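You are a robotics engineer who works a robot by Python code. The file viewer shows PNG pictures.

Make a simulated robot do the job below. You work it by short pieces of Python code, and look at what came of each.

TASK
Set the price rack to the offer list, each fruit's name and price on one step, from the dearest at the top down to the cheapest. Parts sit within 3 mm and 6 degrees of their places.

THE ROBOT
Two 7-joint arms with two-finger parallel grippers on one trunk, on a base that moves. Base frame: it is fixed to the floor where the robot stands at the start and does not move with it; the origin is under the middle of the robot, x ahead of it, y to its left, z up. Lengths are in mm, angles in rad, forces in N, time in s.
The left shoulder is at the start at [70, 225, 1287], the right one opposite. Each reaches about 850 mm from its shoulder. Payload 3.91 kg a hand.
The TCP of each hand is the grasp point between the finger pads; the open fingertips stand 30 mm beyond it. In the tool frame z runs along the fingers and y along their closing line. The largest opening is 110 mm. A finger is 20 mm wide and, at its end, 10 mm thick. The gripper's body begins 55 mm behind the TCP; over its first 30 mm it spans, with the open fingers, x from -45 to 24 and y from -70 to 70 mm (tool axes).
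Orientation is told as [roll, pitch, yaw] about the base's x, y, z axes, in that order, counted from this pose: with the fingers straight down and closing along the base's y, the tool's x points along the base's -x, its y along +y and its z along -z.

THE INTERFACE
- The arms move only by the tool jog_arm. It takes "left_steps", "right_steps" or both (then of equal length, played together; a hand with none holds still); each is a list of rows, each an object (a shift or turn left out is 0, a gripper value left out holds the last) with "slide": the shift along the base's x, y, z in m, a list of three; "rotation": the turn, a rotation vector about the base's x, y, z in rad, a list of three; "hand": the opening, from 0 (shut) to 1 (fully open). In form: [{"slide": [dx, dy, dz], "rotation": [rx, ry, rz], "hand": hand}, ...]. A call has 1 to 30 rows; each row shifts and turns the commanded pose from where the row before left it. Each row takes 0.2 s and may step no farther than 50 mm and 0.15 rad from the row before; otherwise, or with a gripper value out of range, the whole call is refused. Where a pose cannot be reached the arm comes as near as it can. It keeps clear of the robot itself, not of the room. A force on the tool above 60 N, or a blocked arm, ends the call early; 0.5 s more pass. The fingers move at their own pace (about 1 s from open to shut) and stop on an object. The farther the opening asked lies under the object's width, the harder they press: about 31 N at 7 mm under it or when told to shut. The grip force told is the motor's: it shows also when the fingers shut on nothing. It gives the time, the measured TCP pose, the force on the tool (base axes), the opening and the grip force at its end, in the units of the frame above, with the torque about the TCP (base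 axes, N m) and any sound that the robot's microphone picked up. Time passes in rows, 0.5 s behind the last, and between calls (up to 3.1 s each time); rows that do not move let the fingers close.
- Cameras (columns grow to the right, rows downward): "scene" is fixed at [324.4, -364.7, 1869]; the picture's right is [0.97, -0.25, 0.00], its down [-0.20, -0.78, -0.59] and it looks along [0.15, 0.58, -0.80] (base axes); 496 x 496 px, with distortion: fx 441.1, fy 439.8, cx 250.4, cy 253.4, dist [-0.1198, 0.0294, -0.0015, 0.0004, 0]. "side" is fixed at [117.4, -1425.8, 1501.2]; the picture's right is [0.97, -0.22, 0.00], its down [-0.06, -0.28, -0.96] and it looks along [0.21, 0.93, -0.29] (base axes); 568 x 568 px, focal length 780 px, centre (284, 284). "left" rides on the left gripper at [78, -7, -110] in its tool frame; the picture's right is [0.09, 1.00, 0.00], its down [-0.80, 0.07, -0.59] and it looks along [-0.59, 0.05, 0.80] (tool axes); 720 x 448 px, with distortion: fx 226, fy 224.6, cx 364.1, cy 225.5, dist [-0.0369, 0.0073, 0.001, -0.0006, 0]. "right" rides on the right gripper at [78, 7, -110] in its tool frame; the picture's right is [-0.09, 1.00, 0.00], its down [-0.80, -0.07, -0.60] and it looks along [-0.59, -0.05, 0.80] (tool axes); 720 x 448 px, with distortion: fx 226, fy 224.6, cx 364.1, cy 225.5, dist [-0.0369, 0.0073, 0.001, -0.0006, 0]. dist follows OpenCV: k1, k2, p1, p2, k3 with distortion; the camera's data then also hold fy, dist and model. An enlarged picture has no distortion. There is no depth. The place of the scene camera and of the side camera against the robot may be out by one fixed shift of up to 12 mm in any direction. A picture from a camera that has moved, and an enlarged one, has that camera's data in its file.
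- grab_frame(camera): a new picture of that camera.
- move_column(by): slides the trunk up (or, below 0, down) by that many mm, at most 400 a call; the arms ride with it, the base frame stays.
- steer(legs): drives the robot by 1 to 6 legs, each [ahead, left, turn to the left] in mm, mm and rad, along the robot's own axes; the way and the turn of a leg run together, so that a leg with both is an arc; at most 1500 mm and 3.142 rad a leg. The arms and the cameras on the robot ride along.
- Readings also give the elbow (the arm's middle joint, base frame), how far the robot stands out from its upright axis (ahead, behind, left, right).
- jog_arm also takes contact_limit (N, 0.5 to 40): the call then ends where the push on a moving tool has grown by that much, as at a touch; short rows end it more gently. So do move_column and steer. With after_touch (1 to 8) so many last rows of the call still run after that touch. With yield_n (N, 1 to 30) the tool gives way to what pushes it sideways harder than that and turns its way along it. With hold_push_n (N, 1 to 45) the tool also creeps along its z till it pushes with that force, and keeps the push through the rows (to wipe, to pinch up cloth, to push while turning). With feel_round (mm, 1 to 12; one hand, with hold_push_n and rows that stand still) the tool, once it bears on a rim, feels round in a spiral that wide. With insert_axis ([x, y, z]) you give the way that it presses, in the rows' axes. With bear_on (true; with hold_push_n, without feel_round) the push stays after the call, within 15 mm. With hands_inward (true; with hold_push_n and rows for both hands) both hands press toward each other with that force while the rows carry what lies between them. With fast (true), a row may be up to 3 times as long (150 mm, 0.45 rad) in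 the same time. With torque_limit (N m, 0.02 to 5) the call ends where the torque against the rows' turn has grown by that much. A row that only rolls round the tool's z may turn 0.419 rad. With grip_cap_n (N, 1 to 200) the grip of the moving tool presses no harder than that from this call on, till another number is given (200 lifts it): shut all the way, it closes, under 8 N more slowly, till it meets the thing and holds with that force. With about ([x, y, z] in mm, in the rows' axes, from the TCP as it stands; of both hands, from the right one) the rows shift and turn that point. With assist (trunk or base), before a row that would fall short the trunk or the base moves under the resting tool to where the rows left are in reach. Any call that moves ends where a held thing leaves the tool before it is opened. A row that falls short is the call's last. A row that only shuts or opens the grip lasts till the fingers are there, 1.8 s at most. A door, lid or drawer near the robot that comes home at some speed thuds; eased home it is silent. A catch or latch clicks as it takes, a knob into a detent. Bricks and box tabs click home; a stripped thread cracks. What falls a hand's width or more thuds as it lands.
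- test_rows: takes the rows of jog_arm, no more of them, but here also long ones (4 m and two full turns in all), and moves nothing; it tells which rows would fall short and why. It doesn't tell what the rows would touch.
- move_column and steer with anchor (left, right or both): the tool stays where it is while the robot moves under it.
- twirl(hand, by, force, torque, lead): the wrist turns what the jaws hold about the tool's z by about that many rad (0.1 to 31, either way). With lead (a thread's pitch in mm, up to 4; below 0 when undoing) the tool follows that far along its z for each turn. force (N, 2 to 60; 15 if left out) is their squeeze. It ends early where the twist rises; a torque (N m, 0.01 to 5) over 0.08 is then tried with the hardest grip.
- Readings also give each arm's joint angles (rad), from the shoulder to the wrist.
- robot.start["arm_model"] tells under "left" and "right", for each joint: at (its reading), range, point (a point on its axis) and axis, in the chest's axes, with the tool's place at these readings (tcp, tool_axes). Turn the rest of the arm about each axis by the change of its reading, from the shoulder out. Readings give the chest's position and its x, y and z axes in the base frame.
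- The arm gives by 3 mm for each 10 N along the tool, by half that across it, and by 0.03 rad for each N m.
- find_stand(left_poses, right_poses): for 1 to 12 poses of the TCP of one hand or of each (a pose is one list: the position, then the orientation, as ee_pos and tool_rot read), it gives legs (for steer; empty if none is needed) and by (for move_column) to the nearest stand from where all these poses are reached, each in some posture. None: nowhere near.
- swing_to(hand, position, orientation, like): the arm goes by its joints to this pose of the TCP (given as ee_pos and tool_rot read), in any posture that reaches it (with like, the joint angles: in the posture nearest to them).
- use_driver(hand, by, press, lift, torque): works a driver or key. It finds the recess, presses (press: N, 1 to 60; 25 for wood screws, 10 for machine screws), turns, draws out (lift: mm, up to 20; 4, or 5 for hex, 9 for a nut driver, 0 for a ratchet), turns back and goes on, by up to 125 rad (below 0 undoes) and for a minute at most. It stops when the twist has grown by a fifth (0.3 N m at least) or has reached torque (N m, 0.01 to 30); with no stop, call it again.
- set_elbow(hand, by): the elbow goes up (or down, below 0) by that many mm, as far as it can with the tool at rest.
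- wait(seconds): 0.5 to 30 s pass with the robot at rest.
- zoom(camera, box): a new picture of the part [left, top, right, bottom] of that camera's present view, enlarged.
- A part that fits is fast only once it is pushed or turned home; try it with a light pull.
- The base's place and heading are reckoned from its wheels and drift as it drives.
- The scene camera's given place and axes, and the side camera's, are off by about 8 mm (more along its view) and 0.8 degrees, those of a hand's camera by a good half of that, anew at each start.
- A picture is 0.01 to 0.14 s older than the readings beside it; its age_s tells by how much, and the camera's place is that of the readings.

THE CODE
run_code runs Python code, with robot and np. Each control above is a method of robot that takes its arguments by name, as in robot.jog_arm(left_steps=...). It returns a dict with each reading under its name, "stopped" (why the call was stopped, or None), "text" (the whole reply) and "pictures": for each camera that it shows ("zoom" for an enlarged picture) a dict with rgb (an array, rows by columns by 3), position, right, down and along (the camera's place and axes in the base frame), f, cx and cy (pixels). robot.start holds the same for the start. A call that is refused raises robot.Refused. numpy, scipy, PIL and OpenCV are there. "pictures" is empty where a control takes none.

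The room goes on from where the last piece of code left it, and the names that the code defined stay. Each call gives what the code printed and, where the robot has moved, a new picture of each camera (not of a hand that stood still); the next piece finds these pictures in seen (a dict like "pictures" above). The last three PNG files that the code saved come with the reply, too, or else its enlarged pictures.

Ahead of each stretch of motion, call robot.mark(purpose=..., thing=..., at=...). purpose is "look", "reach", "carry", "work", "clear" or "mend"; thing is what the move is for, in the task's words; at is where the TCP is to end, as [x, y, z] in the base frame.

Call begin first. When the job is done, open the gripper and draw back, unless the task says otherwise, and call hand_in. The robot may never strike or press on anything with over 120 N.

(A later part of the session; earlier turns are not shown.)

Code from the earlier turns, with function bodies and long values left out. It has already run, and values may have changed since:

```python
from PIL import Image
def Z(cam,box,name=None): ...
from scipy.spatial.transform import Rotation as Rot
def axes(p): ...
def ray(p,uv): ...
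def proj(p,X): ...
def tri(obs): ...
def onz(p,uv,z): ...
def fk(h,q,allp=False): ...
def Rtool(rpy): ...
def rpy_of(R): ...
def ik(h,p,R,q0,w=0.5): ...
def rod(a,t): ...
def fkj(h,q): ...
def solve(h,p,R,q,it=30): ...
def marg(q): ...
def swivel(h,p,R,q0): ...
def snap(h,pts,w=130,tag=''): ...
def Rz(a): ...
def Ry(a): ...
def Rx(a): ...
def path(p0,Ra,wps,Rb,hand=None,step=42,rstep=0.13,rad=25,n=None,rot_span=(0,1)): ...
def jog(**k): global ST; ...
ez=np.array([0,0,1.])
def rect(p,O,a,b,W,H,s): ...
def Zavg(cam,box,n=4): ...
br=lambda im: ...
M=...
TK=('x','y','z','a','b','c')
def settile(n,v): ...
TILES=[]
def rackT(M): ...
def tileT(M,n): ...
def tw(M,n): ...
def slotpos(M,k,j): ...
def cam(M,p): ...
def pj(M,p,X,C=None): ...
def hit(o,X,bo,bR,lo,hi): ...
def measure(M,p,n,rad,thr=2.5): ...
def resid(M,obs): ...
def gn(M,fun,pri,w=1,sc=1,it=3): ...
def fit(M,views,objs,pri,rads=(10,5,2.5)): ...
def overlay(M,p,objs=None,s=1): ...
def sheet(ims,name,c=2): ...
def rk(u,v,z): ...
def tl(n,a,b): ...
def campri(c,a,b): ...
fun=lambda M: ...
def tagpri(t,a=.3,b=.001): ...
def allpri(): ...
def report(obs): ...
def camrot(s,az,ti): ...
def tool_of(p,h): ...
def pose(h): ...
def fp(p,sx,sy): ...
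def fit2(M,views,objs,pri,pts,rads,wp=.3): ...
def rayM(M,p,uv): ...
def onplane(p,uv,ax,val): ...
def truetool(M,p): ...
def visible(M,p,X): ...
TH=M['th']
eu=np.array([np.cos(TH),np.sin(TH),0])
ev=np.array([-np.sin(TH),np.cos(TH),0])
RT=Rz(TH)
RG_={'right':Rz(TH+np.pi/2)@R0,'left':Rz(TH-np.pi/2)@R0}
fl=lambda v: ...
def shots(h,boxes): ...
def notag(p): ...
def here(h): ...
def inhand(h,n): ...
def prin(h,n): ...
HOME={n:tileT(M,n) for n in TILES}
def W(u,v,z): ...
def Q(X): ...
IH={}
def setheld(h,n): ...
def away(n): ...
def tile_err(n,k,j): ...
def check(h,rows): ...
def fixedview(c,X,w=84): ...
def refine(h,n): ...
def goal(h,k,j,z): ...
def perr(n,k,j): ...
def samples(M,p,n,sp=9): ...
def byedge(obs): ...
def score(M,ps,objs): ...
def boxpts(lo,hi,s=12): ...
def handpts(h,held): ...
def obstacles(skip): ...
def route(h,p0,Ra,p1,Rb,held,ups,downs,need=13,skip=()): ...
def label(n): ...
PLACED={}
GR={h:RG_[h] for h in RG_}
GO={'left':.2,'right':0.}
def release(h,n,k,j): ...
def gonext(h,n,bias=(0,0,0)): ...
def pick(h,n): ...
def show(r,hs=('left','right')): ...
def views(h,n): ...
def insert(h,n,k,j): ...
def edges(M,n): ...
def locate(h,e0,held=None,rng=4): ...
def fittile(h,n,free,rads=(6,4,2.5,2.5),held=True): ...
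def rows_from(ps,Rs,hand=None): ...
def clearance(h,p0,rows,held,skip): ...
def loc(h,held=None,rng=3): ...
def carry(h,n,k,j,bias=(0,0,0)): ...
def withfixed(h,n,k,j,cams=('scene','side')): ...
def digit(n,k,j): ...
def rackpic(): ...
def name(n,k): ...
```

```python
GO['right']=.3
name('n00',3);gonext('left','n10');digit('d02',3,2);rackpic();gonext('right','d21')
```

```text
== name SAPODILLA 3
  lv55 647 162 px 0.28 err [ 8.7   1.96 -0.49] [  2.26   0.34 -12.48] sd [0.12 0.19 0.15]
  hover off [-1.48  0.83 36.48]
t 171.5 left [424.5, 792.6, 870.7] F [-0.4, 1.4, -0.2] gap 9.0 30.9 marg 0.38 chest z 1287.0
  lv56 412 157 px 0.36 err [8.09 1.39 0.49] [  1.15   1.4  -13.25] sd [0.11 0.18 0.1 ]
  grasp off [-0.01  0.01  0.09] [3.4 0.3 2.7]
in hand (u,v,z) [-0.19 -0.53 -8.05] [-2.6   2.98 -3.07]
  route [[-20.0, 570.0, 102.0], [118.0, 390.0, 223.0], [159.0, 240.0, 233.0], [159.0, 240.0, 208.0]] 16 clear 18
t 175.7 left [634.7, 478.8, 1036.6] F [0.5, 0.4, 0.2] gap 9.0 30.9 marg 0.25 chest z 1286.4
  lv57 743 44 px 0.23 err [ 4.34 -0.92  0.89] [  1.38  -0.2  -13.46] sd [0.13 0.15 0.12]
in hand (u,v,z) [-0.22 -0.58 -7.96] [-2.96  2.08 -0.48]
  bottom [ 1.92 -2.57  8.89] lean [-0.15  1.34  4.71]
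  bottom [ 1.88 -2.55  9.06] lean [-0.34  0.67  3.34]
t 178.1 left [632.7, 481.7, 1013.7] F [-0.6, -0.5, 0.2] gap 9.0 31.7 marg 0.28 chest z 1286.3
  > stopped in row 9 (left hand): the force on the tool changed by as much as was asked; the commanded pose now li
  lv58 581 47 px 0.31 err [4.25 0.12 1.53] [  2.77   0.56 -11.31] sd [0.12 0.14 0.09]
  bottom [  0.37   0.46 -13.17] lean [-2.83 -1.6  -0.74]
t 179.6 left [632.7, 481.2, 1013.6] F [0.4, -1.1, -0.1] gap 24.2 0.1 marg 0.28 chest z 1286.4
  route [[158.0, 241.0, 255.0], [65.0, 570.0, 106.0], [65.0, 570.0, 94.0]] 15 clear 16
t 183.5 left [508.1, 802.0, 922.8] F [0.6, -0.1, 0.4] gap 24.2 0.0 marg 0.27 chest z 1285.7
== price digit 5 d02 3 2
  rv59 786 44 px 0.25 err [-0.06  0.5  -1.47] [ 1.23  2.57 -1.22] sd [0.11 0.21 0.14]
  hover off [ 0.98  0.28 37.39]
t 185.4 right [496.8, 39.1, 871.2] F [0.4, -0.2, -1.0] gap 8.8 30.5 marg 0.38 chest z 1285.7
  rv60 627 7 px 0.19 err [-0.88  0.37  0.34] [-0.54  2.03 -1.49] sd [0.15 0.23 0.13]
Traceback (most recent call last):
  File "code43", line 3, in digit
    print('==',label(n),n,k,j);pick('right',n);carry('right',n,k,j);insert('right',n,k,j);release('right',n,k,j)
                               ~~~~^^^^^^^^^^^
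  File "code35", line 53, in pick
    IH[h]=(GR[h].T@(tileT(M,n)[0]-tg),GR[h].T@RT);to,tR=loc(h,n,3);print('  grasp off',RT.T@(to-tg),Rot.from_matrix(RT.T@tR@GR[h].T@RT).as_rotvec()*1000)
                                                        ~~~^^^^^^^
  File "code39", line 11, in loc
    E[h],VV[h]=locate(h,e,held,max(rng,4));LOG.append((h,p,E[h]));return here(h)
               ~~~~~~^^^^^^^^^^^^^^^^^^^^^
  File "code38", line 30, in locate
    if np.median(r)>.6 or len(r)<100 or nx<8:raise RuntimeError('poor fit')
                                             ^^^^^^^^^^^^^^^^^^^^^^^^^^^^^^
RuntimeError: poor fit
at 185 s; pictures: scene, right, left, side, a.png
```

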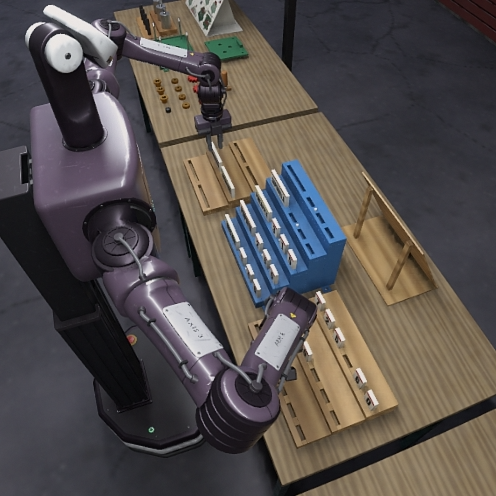

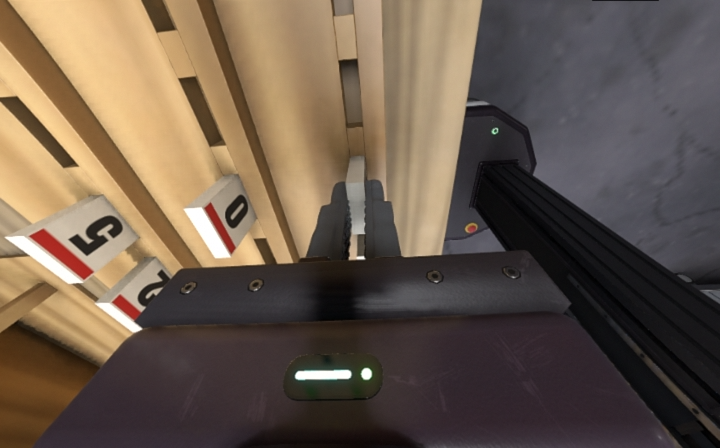

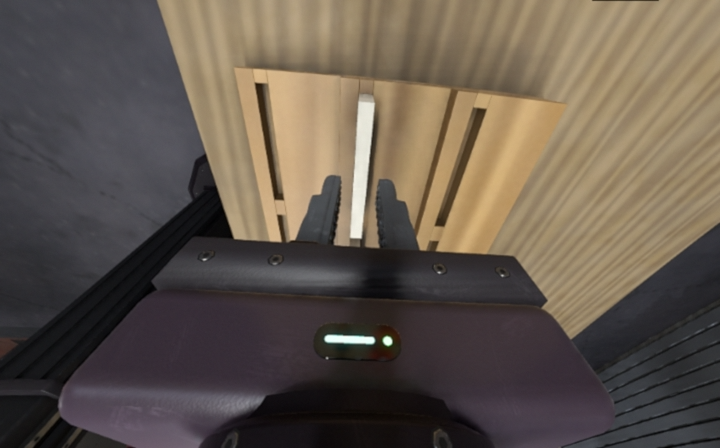

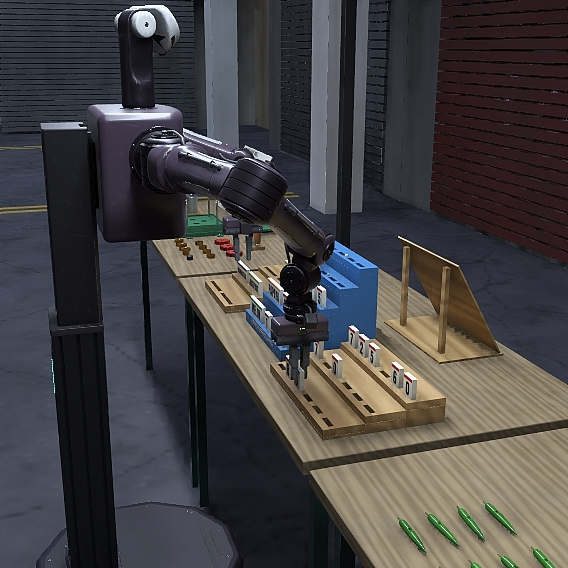

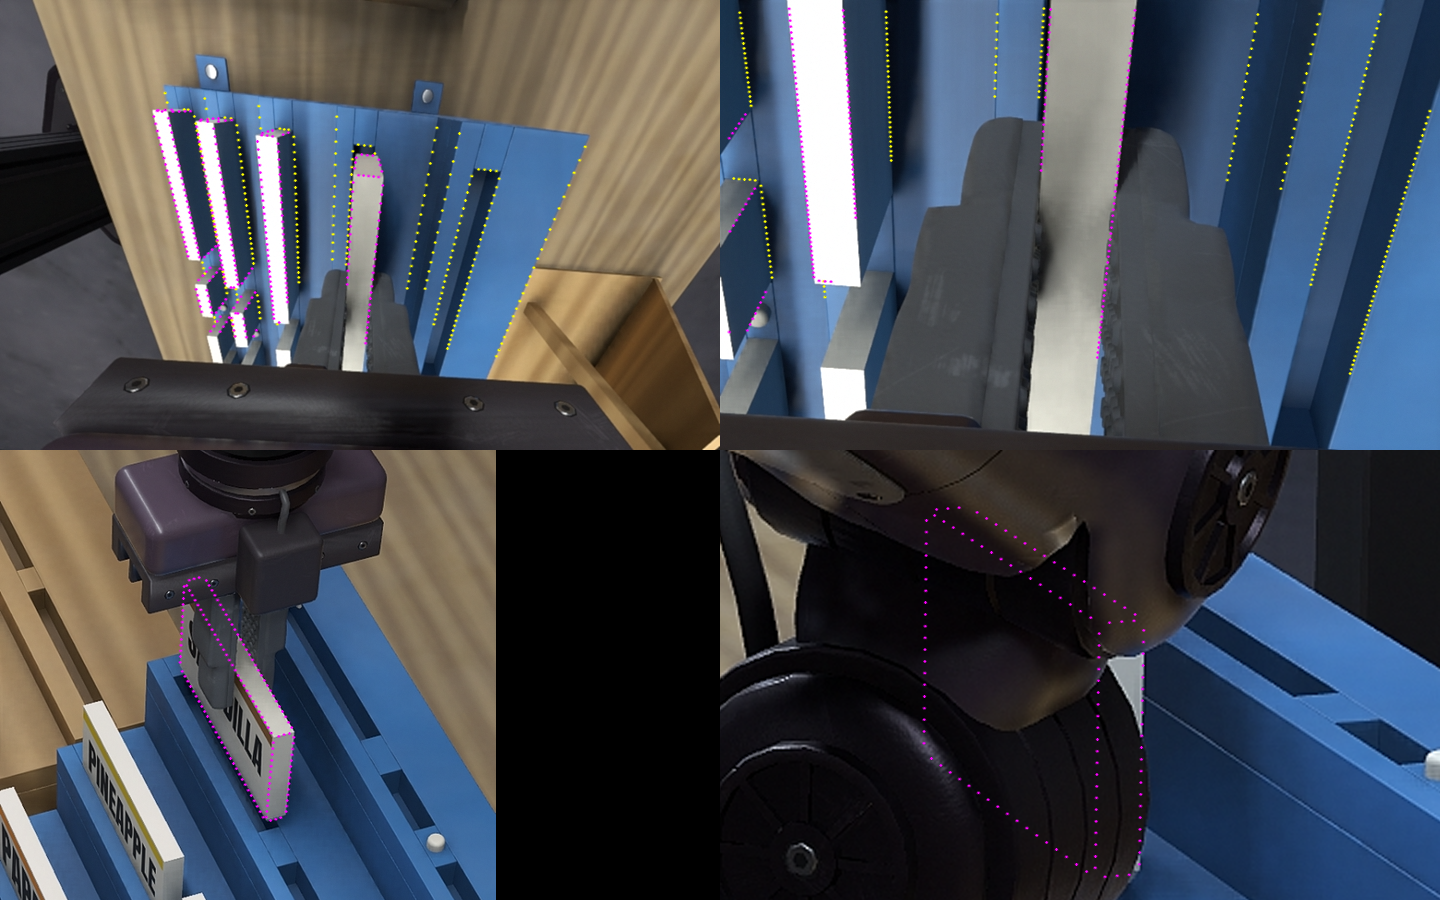

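```python
_edges2=edges if '_edges2' not in globals() else _edges2
def edges(M,n):
    E_=_edges2(M,n)
    if n[0]!='T':return E_
    X=[]
    for t in PLACED:
        if t[0]==n[1]:
            c=HOME[t][0].copy();c[2]=M['z0']+M['Tz']+15*int(t[1]);w=(37 if t[0]=='d' else 111)/2
            C=[c+eu*a*5.5+ev*b*w for a,b in((-1,-1),(1,-1),(1,1),(-1,1))];X+=[[C[i],C[(i+1)%4]] for i in range(4)]
    return np.concatenate([E_,np.array(X)])
h,n='right','d02';to,tR=loc(h,n,3);print(RT.T@(to-HOME[n][0]))
settile(n,[*HOME[n][0],0,0,TH]);fittile(h,n,[1,.5,.1,.002,.015,.02],held=False);IH[h]=inhand(h,n);prin(h,n)
carry(h,n,3,2);insert(h,n,3,2);release(h,n,3,2)
gonext('right','d21');digit('d21',3,1);gonext('right','d25');digit('d25',3,0);rackpic();gonext('right','d01')
```

```text
rv61 887 58 px 0.18 err [-0.76  0.39  0.23] [-0.92  1.97 -1.05] sd [0.1  0.18 0.1 ]
[0.48 0.87 8.16]
in hand (u,v,z) [ 0.02 -0.94 -8.12] [ -2.97   3.17 -10.98]
  route [[-20.0, -186.0, 142.0], [158.0, 144.0, 253.0], [158.0, 144.0, 208.0]] 17 clear 16
t 189.9 right [641.5, 383.4, 1037.1] F [0.5, -0.1, 0.0] gap 8.8 30.7 marg 0.26 chest z 1286.6
  rv62 1025 103 px 0.31 err [ 2.7  -0.86 -0.89] [ 1.59  3.   -0.83] sd [0.09 0.14 0.07]
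in hand (u,v,z) [ 0.01 -0.93 -8.07] [ -1.45  -1.39 -12.7 ]
  bottom [-1.02 -1.83  8.56] lean [ 0.61 -2.54 -3.47]
t 192.3 right [641.7, 384.8, 1015.5] F [0.3, 0.5, -0.5] gap 8.8 30.8 marg 0.30 chest z 1286.6
  > stopped in row 9 (right hand): the force on the tool changed by as much as was asked; the commanded pose now l
  rv63 1076 109 px 0.38 err [ 3.89 -0.35  0.26] [1.08 3.86 1.23] sd [0.08 0.12 0.06]
  bottom [  0.01  -0.07 -13.41] lean [-1.71 -0.14  5.68]
t 193.0 right [641.8, 384.6, 1013.8] F [-0.3, 0.9, 0.0] gap 24.0 0.1 marg 0.30 chest z 1286.7
  route [[158.0, 144.0, 240.0], [150.0, -131.0, 169.0], [150.0, -131.0, 109.0]] 13 clear 14
t 196.5 right [661.3, 110.2, 938.6] F [-0.9, 0.4, -0.3] gap 24.0 0.0 marg 0.37 chest z 1287.5
== price digit 2 d21 3 1
  rv64 1346 148 px 0.29 err [ 0.41 -1.56 -0.02] [0.62 2.24 0.39] sd [0.08 0.1  0.08]
  hover off [ 0.55 -0.12 36.83]
t 198.3 right [659.7, 111.5, 901.7] F [-0.1, 0.3, 0.7] gap 9.0 30.7 marg 0.36 chest z 1287.4
  rv65 1451 78 px 0.21 err [-0.04 -0.96  0.31] [ 1.51  2.   -2.4 ] sd [0.06 0.09 0.07]
  grasp off [-0.32  1.35  0.19] [ 1.09 -1.35  0.49]
in hand (u,v,z) [ 0.05 -1.17 -8.15] [ -0.42   2.95 -12.54]
  route [[150.0, -130.0, 192.0], [158.0, 84.0, 253.0], [158.0, 84.0, 208.0]] 13 clear 22
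t 202.1 right [646.0, 323.9, 1036.2] F [0.5, -0.8, 0.3] gap 9.0 31.6 marg 0.28 chest z 1286.4
  rv66 862 158 px 0.30 err [ 1.75 -0.93 -0.81] [ 1.09  4.55 -0.27] sd [0.09 0.12 0.07]
in hand (u,v,z) [ 0.   -1.18 -8.07] [  0.44   0.39 -11.45]
  bottom [ 0.02 -1.42  8.58] lean [-2.15 -2.77 -1.35]
t 204.5 right [648.6, 325.7, 1015.0] F [-1.4, -0.4, 3.0] gap 9.0 31.1 marg 0.31 chest z 1286.8
  > stopped in row 9 (right hand): the force on the tool changed by as much as was asked; the commanded pose now l
  rv67 880 178 px 0.35 err [ 1.9  -1.23 -0.2 ] [0.21 3.6  0.54] sd [0.08 0.11 0.06]
  bottom [  0.36  -0.33 -13.48] lean [-2.5  -0.12 -1.52]
t 205.2 right [647.0, 325.2, 1013.7] F [-0.7, 0.0, 0.0] gap 23.9 0.0 marg 0.30 chest z 1287.3
  route [[158.0, 84.0, 240.0], [150.0, -355.0, 121.0], [150.0, -355.0, 109.0]] 17 clear 13
t 209.7 right [679.6, -111.9, 938.9] F [0.7, -0.2, -0.8] gap 23.9 0.2 marg 0.30 chest z 1286.7
== price digit 0 d25 3 0
  rv68 631 237 px 0.19 err [-1.78 -0.28 -0.27] [-0.27  1.47 -0.91] sd [0.11 0.17 0.12]
  hover off [-1.22  0.75 37.55]
t 211.5 right [682.5, -112.8, 899.7] F [0.3, 0.0, 0.2] gap 9.1 30.8 marg 0.38 chest z 1286.3
  rv69 447 213 px 0.18 err [-3.76 -1.31  0.16] [ 1.4   0.42 -2.69] sd [0.14 0.22 0.15]
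  grasp off [ 0.19  0.04 -1.58] [ 1.35 -1.47  1.41]
in hand (u,v,z) [ 0.07  0.08 -6.37] [ -0.77   2.96 -10.37]
  route [[150.0, -355.0, 151.0], [158.0, 31.0, 231.0], [158.0, 31.0, 206.0]] 16 clear 16
t 215.8 right [651.7, 273.2, 1035.2] F [-0.4, 0.1, 0.2] gap 9.1 30.5 marg 0.25 chest z 1287.8
  rv70 628 236 px 0.35 err [ 1.94 -0.13  0.2 ] [-0.48  1.35 -1.  ] sd [0.14 0.13 0.1 ]
in hand (u,v,z) [ 0.03  0.12 -6.33] [  2.25  -1.85 -10.78]
  bottom [-1.43  0.42  9.07] lean [3.   1.17 1.02]
t 218.0 right [653.5, 273.3, 1013.3] F [-1.7, 2.1, -0.2] gap 9.1 30.6 marg 0.28 chest z 1287.7
  > stopped in row 9 (right hand): the force on the tool changed by as much as was asked; the commanded pose now l
  rv71 593 245 px 0.33 err [ 1.4  -0.09  0.36] [ 0.25  1.88 -0.56] sd [0.12 0.12 0.08]
  bottom [  0.26  -0.48 -13.29] lean [ 2.24 -0.61  0.42]
t 219.0 right [652.6, 272.5, 1012.4] F [-0.4, -0.1, -0.7] gap 24.0 0.2 marg 0.28 chest z 1287.8
  route [[158.0, 30.0, 254.0], [-20.0, -131.0, 91.0], [-20.0, -131.0, 79.0]] 13 clear 14
t 222.6 right [491.1, 95.4, 907.6] F [0.8, -0.8, 0.4] gap 24.0 0.0 marg 0.27 chest z 1287.6
at 223 s; pictures: scene, right, side, a.png
```

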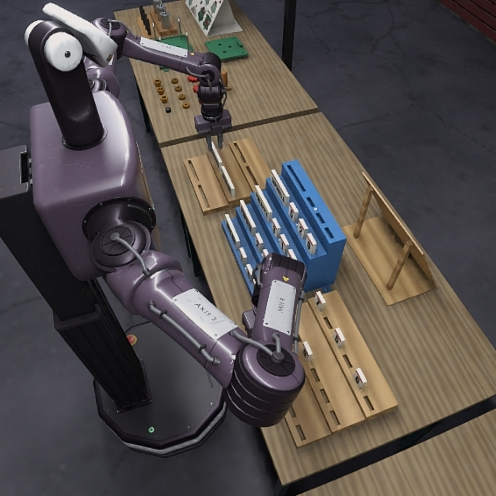

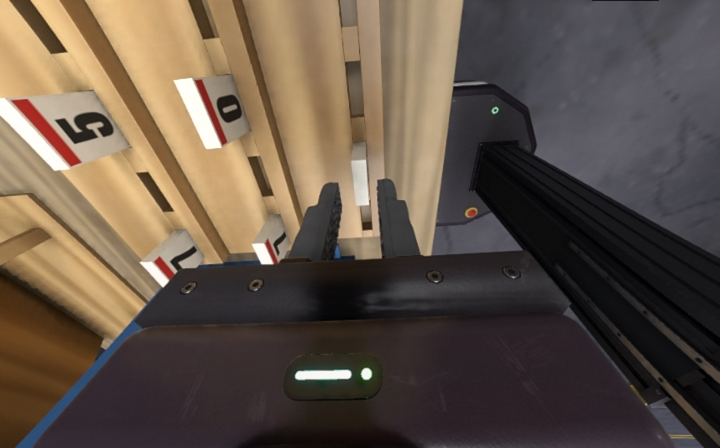

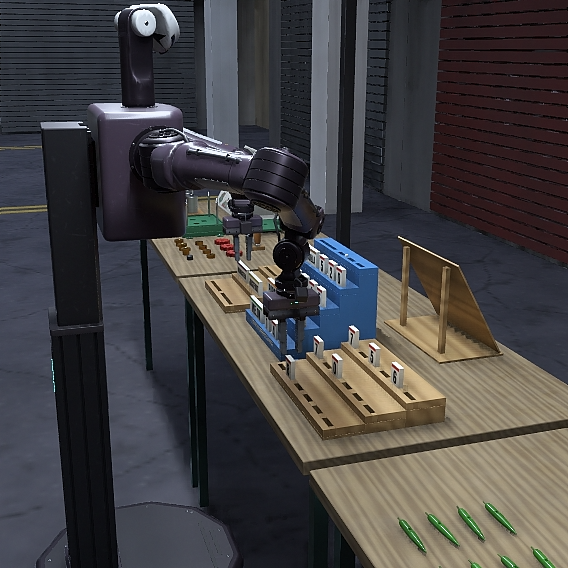

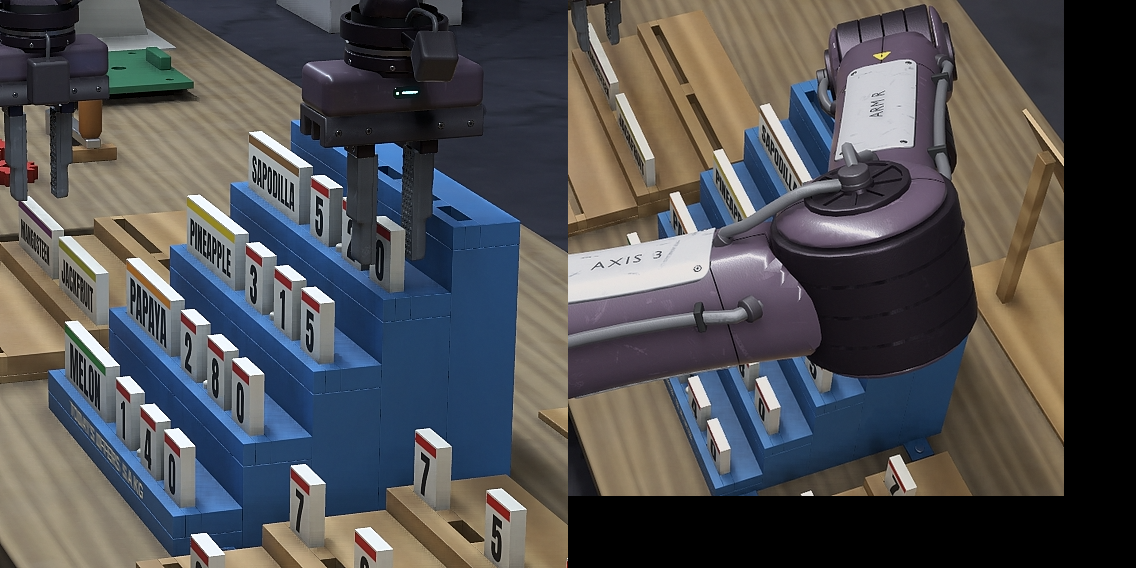

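```python
def retreat(h,q):
    to,tR=here(h);rows=path(to,tR,[to+ez*70,W(*q)],tR,step=36)
    z=np.cumsum([r['slide'][2] for r in rows])*1000
    for i,r in enumerate(rows):
        if z[:i+1].max()>50:r['hand']=1.0
    print('clear',clearance(h,to,rows,None,()));check(h,rows)
    robot.mark(purpose='clear',thing='price rack',at=fl(W(*q)));jog(**{h+'_steps':rows})
n='n10';pick('left',n);carry('left',n,4,3);withfixed('left',n,4,3,('scene',));views('left',n);insert('left',n,4,3);release('left',n,4,3);retreat('left',(50,540,280))
```

```text
lv72 826 217 px 0.21 err [8.17 1.14 0.66] [  2.64  -0.61 -12.83] sd [0.11 0.16 0.11]
  hover off [-0.86  0.83 37.08]
t 224.4 left [508.8, 799.9, 886.1] F [0.1, -0.3, -0.4] gap 9.4 30.8 marg 0.38 chest z 1287.6
  lv73 623 219 px 0.13 err [7.99 0.55 0.87] [  2.47   1.61 -13.37] sd [0.15 0.26 0.12]
  grasp off [0.02 0.23 0.67] [-1.72 -0.32 -3.69]
in hand (u,v,z) [-0.3  -0.17 -8.64] [ 2.18 -3.97  1.3 ]
  route [[65.0, 570.0, 138.0], [174.0, 390.0, 269.0], [206.0, 240.0, 279.0], [206.0, 240.0, 254.0]] 16 clear 18
t 228.6 left [680.7, 483.9, 1080.4] F [-0.6, -0.6, 0.5] gap 9.3 31.4 marg 0.21 chest z 1287.7
  lv74 436 42 px 0.34 err [ 4.89 -0.41  1.4 ] [  4.26  -4.6  -12.55] sd [0.18 0.2  0.22]
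in hand (u,v,z) [-0.24 -0.22 -8.58] [ 0.43 -1.08  1.63]
  bottom [ 0.22 -0.4   9.44] lean [ 1.43 -5.85 -0.01]
  bottom [ 0.29 -0.42  9.37] lean [ 1.39 -6.51  0.76]
t 230.8 left [681.2, 485.1, 1060.4] F [0.1, -1.0, -1.0] gap 9.3 31.0 marg 0.25 chest z 1287.2
  > stopped in row 8 (left hand): the force on the tool changed by as much as was asked; the commanded pose now li
  lv75 392 41 px 0.22 err [ 4.36 -0.98  1.72] [  4.51  -0.8  -13.61] sd [0.12 0.16 0.17]
  bottom [  0.2    0.63 -13.06] lean [2.99 8.56 0.04]
t 231.7 left [680.9, 486.1, 1060.7] F [-0.4, -0.6, -0.3] gap 24.0 0.1 marg 0.25 chest z 1287.2
clear 18.15180072869591
Traceback (most recent call last):
  File "code48", line 9, in <module>
    n='n10';pick('left',n);carry('left',n,4,3);withfixed('left',n,4,3,('scene',));views('left',n);insert('left',n,4,3);release('left',n,4,3);retreat('left',(50,540,280))
                                                                                                                                             ~~~~~~~^^^^^^^^^^^^^^^^^^^^^
  File "code48", line 7, in retreat
    print('clear',clearance(h,to,rows,None,()));check(h,rows)
                                                ~~~~~^^^^^^^^
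  File "code28", line 12, in check
    if 'short' in t or 'every row' not in t:raise RuntimeError(t)
                                            ^^^^^^^^^^^^^^^^^^^^^
RuntimeError: left hand would fall short: row 12, 13, 14 (row 12: joint 3, 5 at its end (1 is at the shoulder); short by 27.0 mm and 0.0 rad; another posture of the arm reaches the last pose; with assist the robot looks for a place from which the rows are in reach)
at 232 s; pictures: scene, left, side, a.png
```

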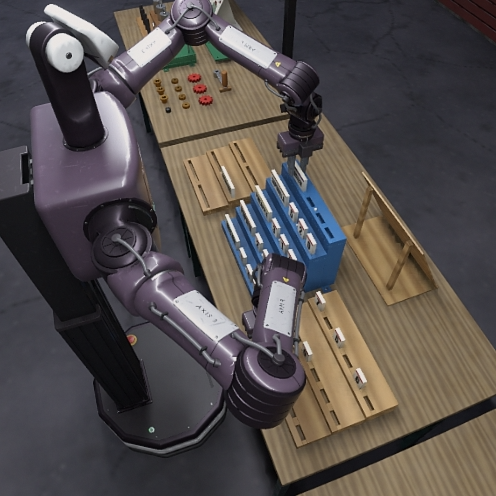

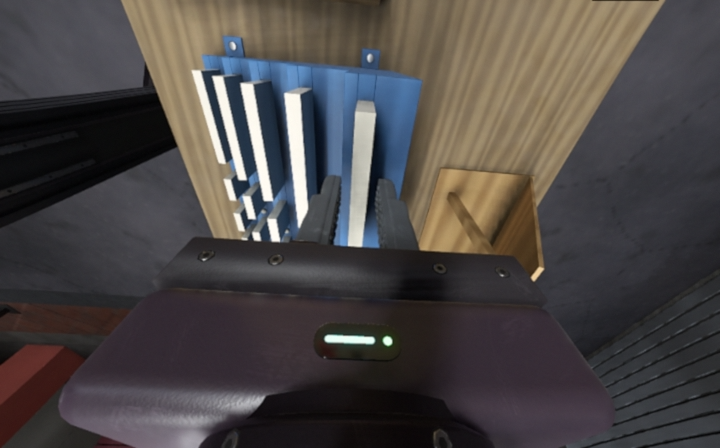

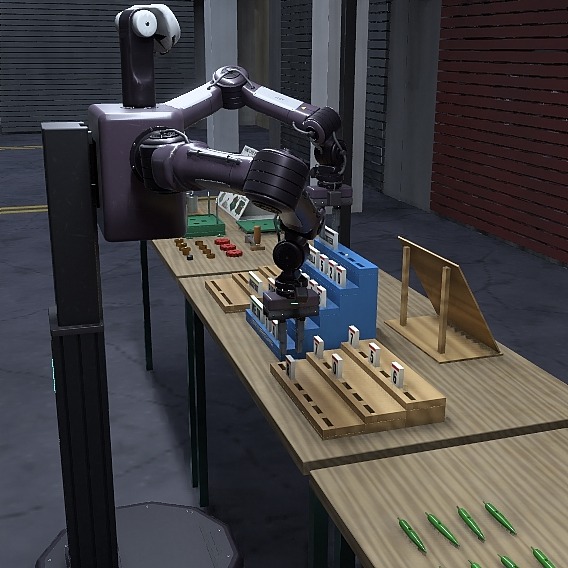

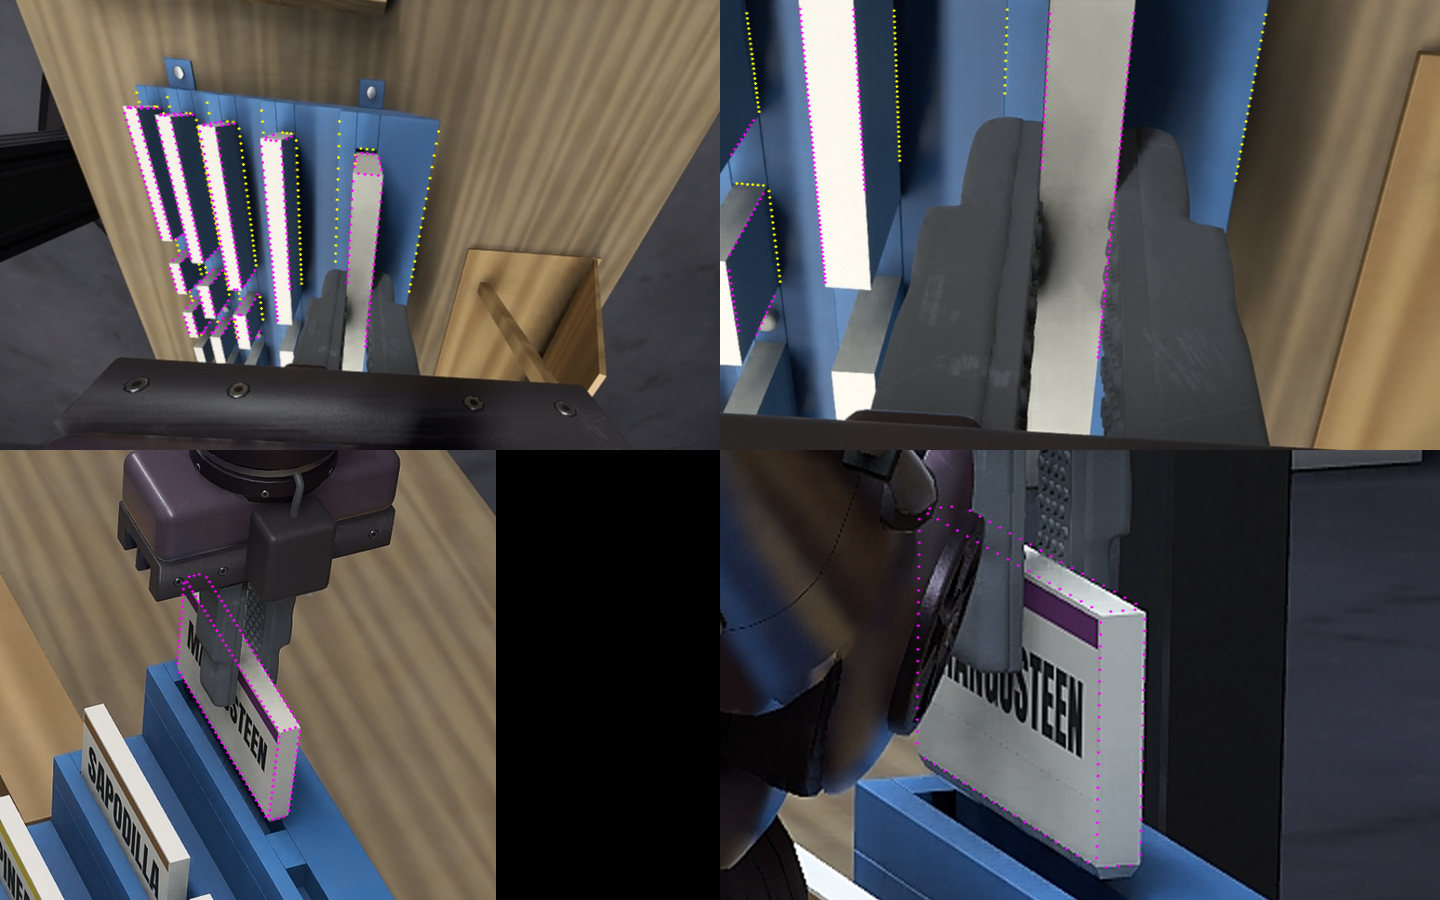

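```python
def retreat(h,qs):
    to,tR=here(h)
    for q in qs:
        rows=path(to,tR,[to+ez*78,W(*q)],tR,step=36);z=np.cumsum([r['slide'][2] for r in rows])*1000
        for i,r in enumerate(rows):
            if z[:i+1].max()>50:r['hand']=1.0
        c=clearance(h,to,rows,None,())
        try:check(h,rows)
        except RuntimeError:continue
        if c>=14:
            print('retreat',q,c);robot.mark(purpose='clear',thing='price rack',at=fl(W(*q)));jog(**{h+'_steps':rows});return
    raise RuntimeError('no retreat')
retreat('left',[(130,510,240),(160,500,230),(190,480,250)])
digit('d01',4,2);gonext('right','d22');digit('d22',4,1);gonext('right','d12');digit('d12',4,0);rackpic()
```

```text
retreat (130, 510, 240) 29.78926945024155
t 235.5 left [578.7, 747.7, 1068.9] F [-0.1, -0.6, -0.4] gap 109.9 0.0 marg 0.08 chest z 1286.3
== price digit 8 d01 4 2
  rv76 1413 114 px 0.24 err [0.24 0.76 1.13] [0.59 2.05 0.59] sd [0.08 0.11 0.07]
  hover off [ 0.23  0.64 36.21]
t 237.6 right [490.4, 95.0, 871.7] F [-0.6, 0.9, 0.9] gap 8.8 31.3 marg 0.34 chest z 1287.5
  rv77 938 63 px 0.24 err [ 0.37  1.5  -1.04] [-0.55  2.73  0.07] sd [0.13 0.14 0.07]
  grasp off [-0.44  0.3   0.15] [-0.76 -0.77  0.87]
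in hand (u,v,z) [ 0.06 -0.36 -8.11] [  1.31   1.19 -13.49]
  route [[-20.0, -131.0, 162.0], [206.0, 143.0, 298.0], [206.0, 143.0, 253.0]] 17 clear 18
t 241.6 right [688.5, 391.1, 1082.8] F [-0.5, -0.5, 0.6] gap 8.8 30.7 marg 0.29 chest z 1286.5
  rv78 680 77 px 0.27 err [ 1.77 -0.88 -0.47] [ 0.1   1.41 -1.41] sd [0.13 0.17 0.16]
in hand (u,v,z) [ 0.05 -0.29 -8.05] [  3.24   0.18 -11.6 ]
  bottom [-0.15  3.29  9.59] lean [ 3.49 -2.86  1.65]
t 243.8 right [689.3, 387.1, 1059.6] F [0.1, 0.8, 0.0] gap 8.8 30.9 marg 0.31 chest z 1286.4
  > stopped in row 8 (right hand): the force on the tool changed by as much as was asked; the commanded pose now l
  rv79 723 89 px 0.33 err [ 2.62 -1.43 -0.31] [ 0.49  4.12 -0.53] sd [0.1  0.13 0.12]
  bottom [  0.21  -0.27 -13.21] lean [3.12 2.86 1.96]
t 244.5 right [690.9, 387.3, 1059.5] F [0.2, 0.9, 0.3] gap 23.9 0.1 marg 0.31 chest z 1286.9
  route [[206.0, 143.0, 286.0], [150.0, -187.0, 169.0], [150.0, -187.0, 109.0]] 15 clear 15
t 247.9 right [667.7, 52.5, 938.4] F [0.3, 0.3, -0.1] gap 23.9 0.0 marg 0.33 chest z 1287.7
== price digit 5 d22 4 1
  rv80 1020 102 px 0.21 err [-0.54 -0.94 -0.33] [-0.04  1.92 -0.95] sd [0.09 0.14 0.08]
  hover off [ 1.68 -2.66 36.96]
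t 249.9 right [663.7, 55.6, 902.0] F [-0.5, 0.0, -0.5] gap 9.1 30.8 marg 0.37 chest z 1287.6
  rv81 974 75 px 0.23 err [ 0.05 -0.73 -0.2 ] [-0.1   2.56 -0.55] sd [0.09 0.13 0.09]
  grasp off [-0.66  0.45  1.  ] [-2.86 -1.8   5.17]
in hand (u,v,z) [-0.08 -0.37 -8.96] [  3.19  -7.71 -11.56]
  route [[150.0, -187.0, 133.0], [193.0, -45.0, 289.0], [206.0, 83.0, 299.0], [206.0, 83.0, 254.0]] 15 clear 23
t 254.0 right [695.2, 328.4, 1083.5] F [-0.4, 0.0, -0.9] gap 9.1 31.1 marg 0.25 chest z 1286.7
  rv82 644 127 px 0.38 err [ 1.76 -1.33  0.19] [0.39 2.66 0.16] sd [0.13 0.15 0.16]
in hand (u,v,z) [-0.04 -0.37 -8.91] [  6.11  -5.48 -11.02]
  bottom [-0.87 -1.2   9.43] lean [ 2.94  4.45 -4.99]
t 256.1 right [695.5, 329.5, 1060.5] F [0.1, 0.2, -0.6] gap 9.1 31.4 marg 0.28 chest z 1286.7
  > stopped in row 8 (right hand): the force on the tool changed by as much as was asked; the commanded pose now l
  rv83 563 131 px 0.27 err [ 1.5  -1.11 -0.43] [ 0.09  2.33 -1.03] sd [0.1  0.13 0.12]
  bottom [ -0.29  -0.34 -12.93] lean [-0.75 -4.82  1.29]
t 257.2 right [694.6, 329.1, 1060.2] F [-0.2, 0.7, -0.6] gap 23.8 0.1 marg 0.27 chest z 1286.7
  route [[205.0, 83.0, 287.0], [65.0, -187.0, 106.0], [65.0, -187.0, 94.0]] 14 clear 13
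t 260.9 right [582.1, 46.9, 924.7] F [0.9, 0.9, -0.2] gap 23.8 0.1 marg 0.31 chest z 1285.6
== price digit 0 d12 4 0
  rv84 1080 104 px 0.15 err [-0.84 -0.77 -0.25] [-0.04  2.66 -0.8 ] sd [0.11 0.14 0.07]
  hover off [ 1.64  0.23 38.5 ]
t 262.7 right [581.1, 47.5, 885.6] F [0.0, 0.0, 0.1] gap 9.0 30.9 marg 0.38 chest z 1288.4
  rv85 1042 83 px 0.18 err [-1.29  0.51 -0.79] [-0.06  2.72  0.25] sd [0.1  0.16 0.07]
  grasp off [-0.33  0.53 -0.35] [-2.93  2.42 -2.61]
in hand (u,v,z) [ 0.02  0.1  -7.59] [  3.34  -1.46 -11.92]
  route [[65.0, -187.0, 117.0], [206.0, 31.0, 298.0], [206.0, 31.0, 253.0]] 14 clear 17
t 266.5 right [701.6, 276.4, 1080.8] F [0.4, -0.3, -0.5] gap 9.0 30.7 marg 0.26 chest z 1285.9
  rv86 502 195 px 0.27 err [ 1.55 -0.92  0.41] [ 0.06  1.09 -1.36] sd [0.16 0.16 0.19]
in hand (u,v,z) [ 0.03  0.12 -7.53] [  6.25  -1.08 -10.26]
  bottom [ 0.02 -0.46  9.55] lean [ 6.04 -4.07 -3.04]
t 268.7 right [699.4, 277.3, 1059.2] F [0.0, -0.8, 0.0] gap 9.0 30.9 marg 0.27 chest z 1285.8
  > stopped in row 8 (right hand): the force on the tool changed by as much as was asked; the commanded pose now l
  rv87 479 216 px 0.26 err [ 1.94 -1.91  0.35] [ 0.03  2.58 -1.85] sd [0.13 0.13 0.15]
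  bottom [ -0.09   0.11 -12.63] lean [-5.26 -2.64  5.36]
Traceback (most recent call last):
  File "code49", line 15, in <module>
    digit('d01',4,2);gonext('right','d22');digit('d22',4,1);gonext('right','d12');digit('d12',4,0);rackpic()
                                                                                  ~~~~~^^^^^^^^^^^
  File "code43", line 3, in digit
    print('==',label(n),n,k,j);pick('right',n);carry('right',n,k,j);insert('right',n,k,j);release('right',n,k,j)
                                                                    ~~~~~~^^^^^^^^^^^^^^^
  File "code37", line 7, in insert
    if a[2]>-12.8 or np.abs(a[:2]).max()>1.3:raise RuntimeError('not seated')
                                             ^^^^^^^^^^^^^^^^^^^^^^^^^^^^^^^^
RuntimeError: not seated
at 269 s; pictures: scene, right, left, side, 812_zoom.png, 813_zoom.png, 814_zoom.png
```

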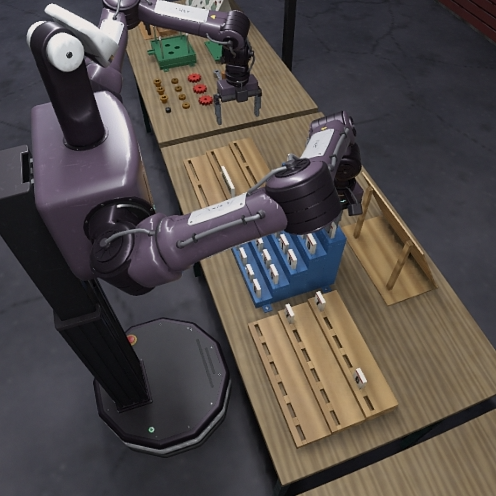

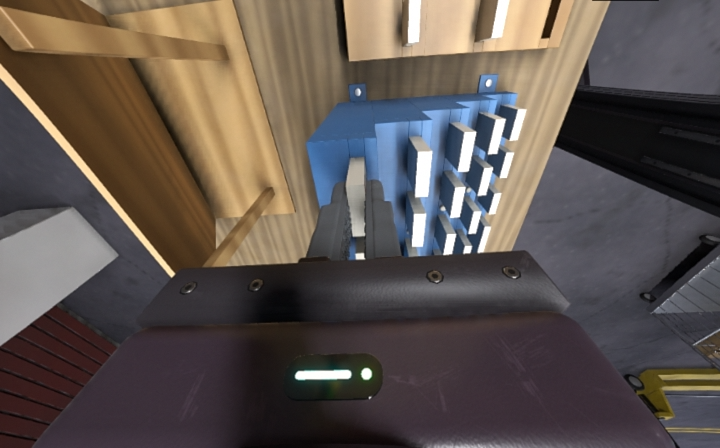

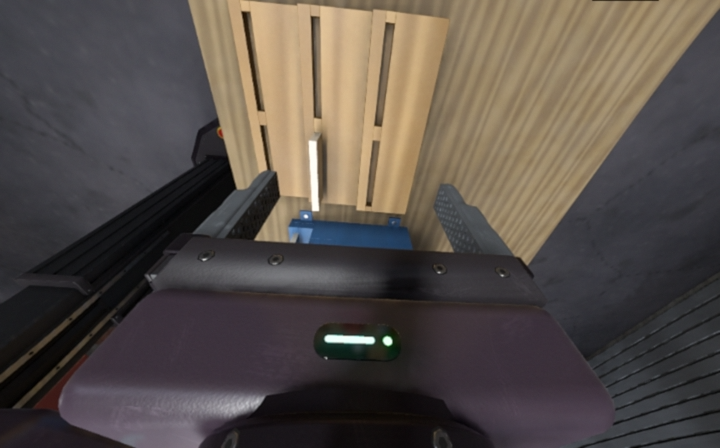

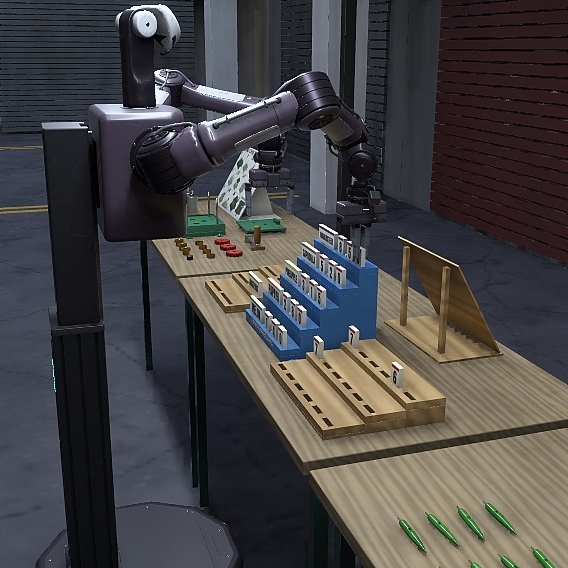

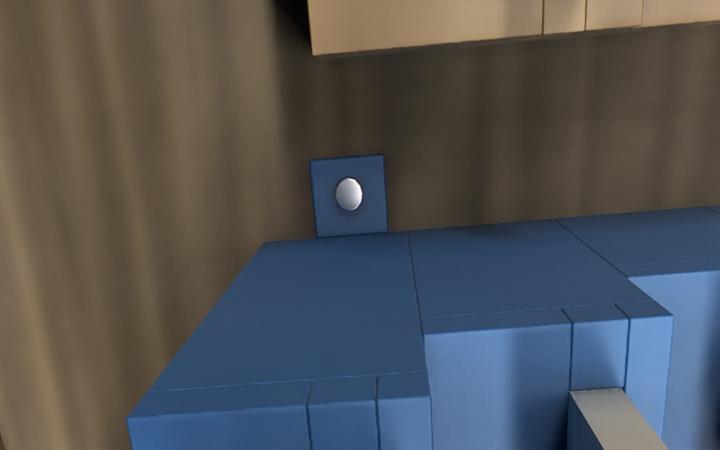

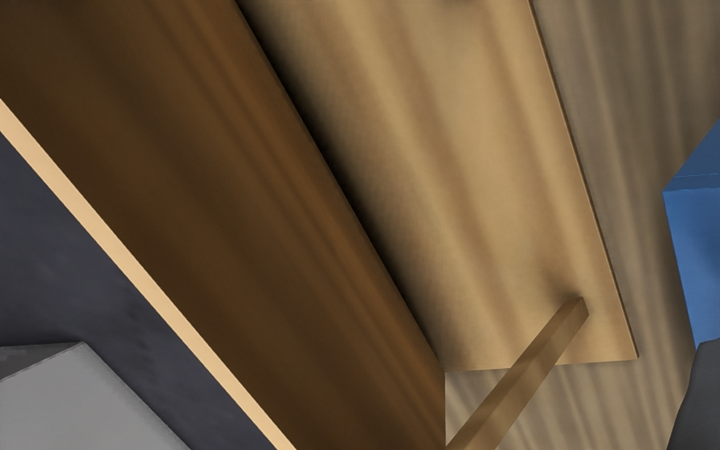

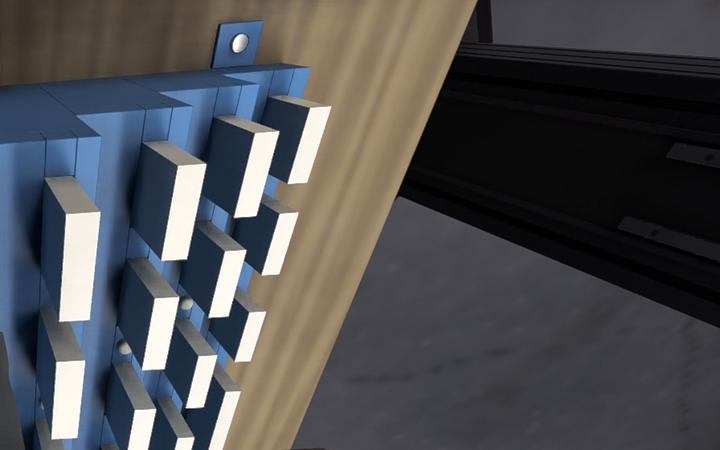

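```python
f=fixedview('side',slotpos(M,4,1)+ez*20,96)
for n in('d01','d22','d12','d25'):
    M2=dict(M);k,j=PLACED.get(n,(4,0))
    obs,sd=fit(M2,[f],[n],{n+'x':(M[n+'x'],1),n+'z':(M[n+'z'],2)},(4,2.5,2));print(n,'top above step %.2f'%(M2[n+'z']-slotpos(M,k,j)[2]))
Image.fromarray(f['rgb']).save('a.png')
```

```text
d01 top above step 42.16
d22 top above step 42.11
d12 top above step 42.49
d25 top above step 42.12
at 269 s; pictures: a.png
```

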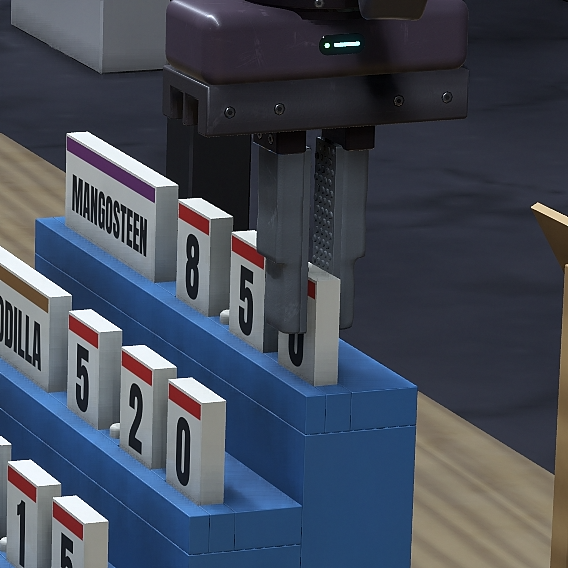

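```python
release('right','d12',4,0);retreat('right',[(180,-190,250),(190,-170,250)])
fs=[fixedview(c,W(48*k+14,v,45*k+25),84 if c=='scene' else 96) for c in('scene','side') for k in(0.5,2,3.5) for v in(80,240)]
M2=dict(M)
for n,(k,j) in sorted(PLACED.items(),key=lambda x:(-x[1][0],-x[1][1])):
    obs,sd=fit(M2,fs,[n],{n+a:(M[n+a],s) for a,s in zip(TK,[3,3,3,.05,.05,.05])},(4,2.5,2));o,R=tileT(M2,n)
    print(k,label(n),'off mm',RT.T@(o-slotpos(M,k,j))-[0,0,42],'deg %.1f'%np.degrees(Rot.from_matrix(RT.T@R).magnitude()),'px %.2f'%np.median(np.abs(np.concatenate(resid(M2,obs)))))
for n in TILES:
    if n not in PLACED:
        fit(M2,[fixedview('scene',HOME[n][0])],[n],{n+a:(M[n+a],3) for a in 'xy'},(5,2.5));print('spare',label(n),tileT(M2,n)[0]-HOME[n][0])
rackpic()
```

```text
t 269.4 right [700.2, 279.3, 1057.0] F [0.1, 0.3, 0.1] gap 23.8 0.1 marg 0.27 chest z 1285.9
retreat (180, -190, 250) 24.020054543001827
t 272.6 right [695.5, 56.7, 1078.4] F [-0.1, 0.7, 0.0] gap 110.2 0.0 marg 0.20 chest z 1284.8
4 name MANGOSTEEN off mm [-0.2   0.15  0.34] deg 0.5 px 0.16
4 price digit 8 off mm [ 0.2  -0.38  0.27] deg 0.3 px 0.14
4 price digit 5 off mm [-0.41 -0.49  0.28] deg 0.5 px 0.18
4 price digit 0 off mm [-0.33  0.15 -0.53] deg 3.0 px 0.19
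3 name SAPODILLA off mm [0.24 0.23 0.25] deg 0.3 px 0.17
3 price digit 5 off mm [-0.11  0.06  0.27] deg 0.6 px 0.14
3 price digit 2 off mm [ 0.28 -0.33  0.27] deg 0.3 px 0.15
3 price digit 0 off mm [ 0.36 -0.46  0.24] deg 0.2 px 0.12
2 name PINEAPPLE off mm [-0.16 -0.47  0.22] deg 0.3 px 0.12
2 price digit 3 off mm [-0.44 -0.47  0.27] deg 0.3 px 0.15
2 price digit 1 off mm [-0.36  0.33  0.23] deg 0.2 px 0.14
2 price digit 5 off mm [ 0.26  0.55 -0.1 ] deg 0.2 px 0.17
1 name PAPAYA off mm [ 0.29 -0.5   0.24] deg 0.2 px 0.12
1 price digit 2 off mm [-0.08  0.23  0.26] deg 0.3 px 0.18
1 price digit 8 off mm [-0.5  -0.63  0.58] deg 0.3 px 0.14
1 price digit 0 off mm [-1.01 -1.92  0.9 ] deg 0.1 px 0.16
0 name MELON off mm [0.31 0.33 0.21] deg 0.2 px 0.16
0 price digit 1 off mm [ 0.28 -0.01  0.24] deg 0.3 px 0.16
0 price digit 4 off mm [-0.79 -1.87  0.78] deg 0.3 px 0.18
0 price digit 0 off mm [ 0.02 -1.02  0.53] deg 0.2 px 0.08
spare price digit 7 [ 0.02 -0.02  0.  ]
spare name JACKFRUIT [0.  0.1 0. ]
spare price digit 7 [1.11 0.29 0.  ]
spare price digit 6 [ 0.04 -0.02  0.  ]
at 273 s; pictures: scene, right, side, a.png
```

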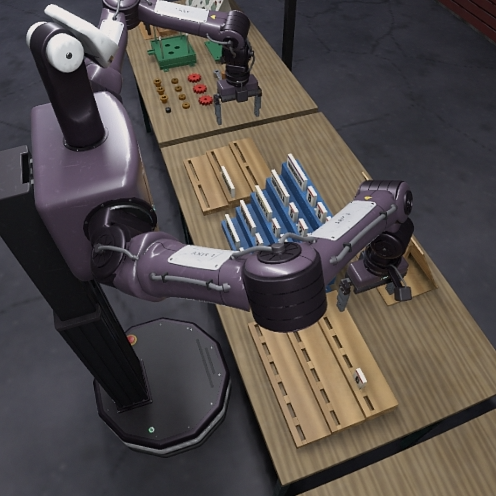

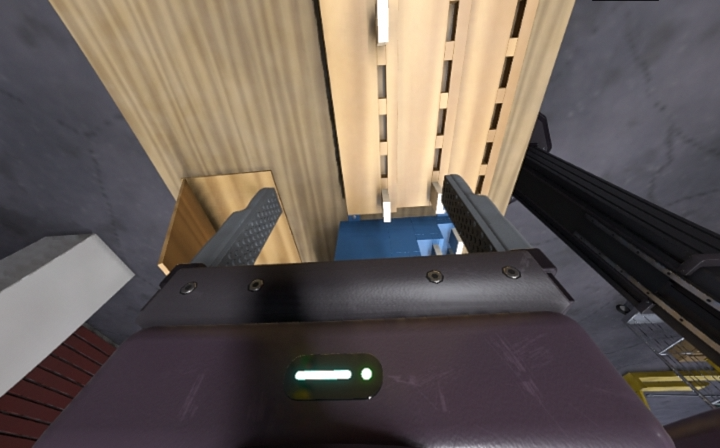

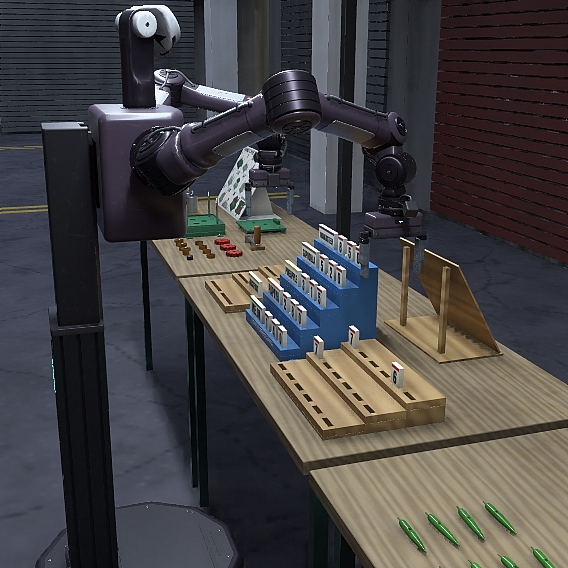

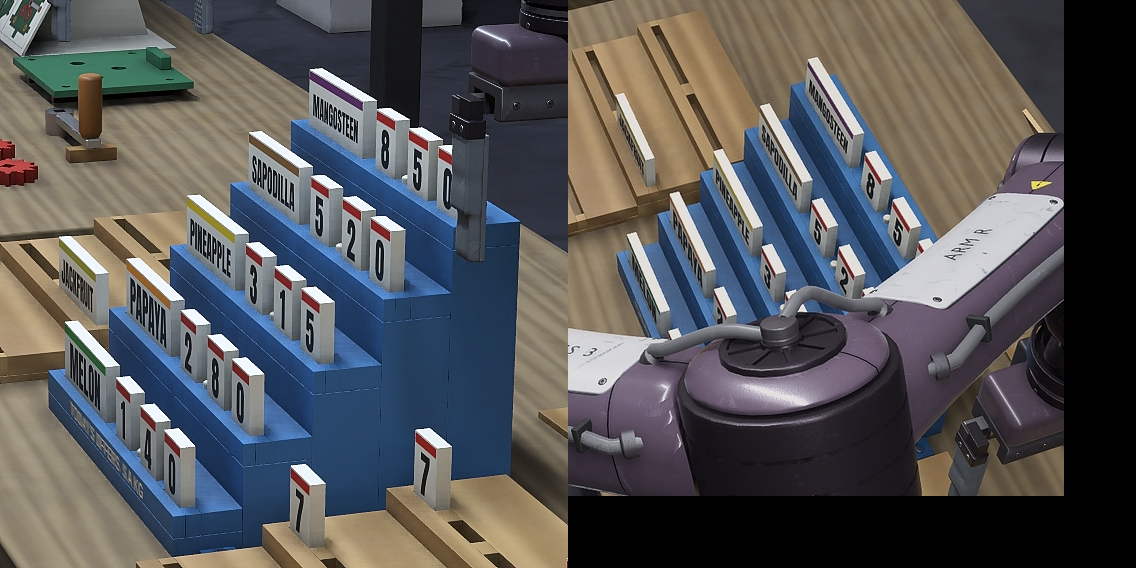

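Request:
hand_in()

```text
Handed in.
```

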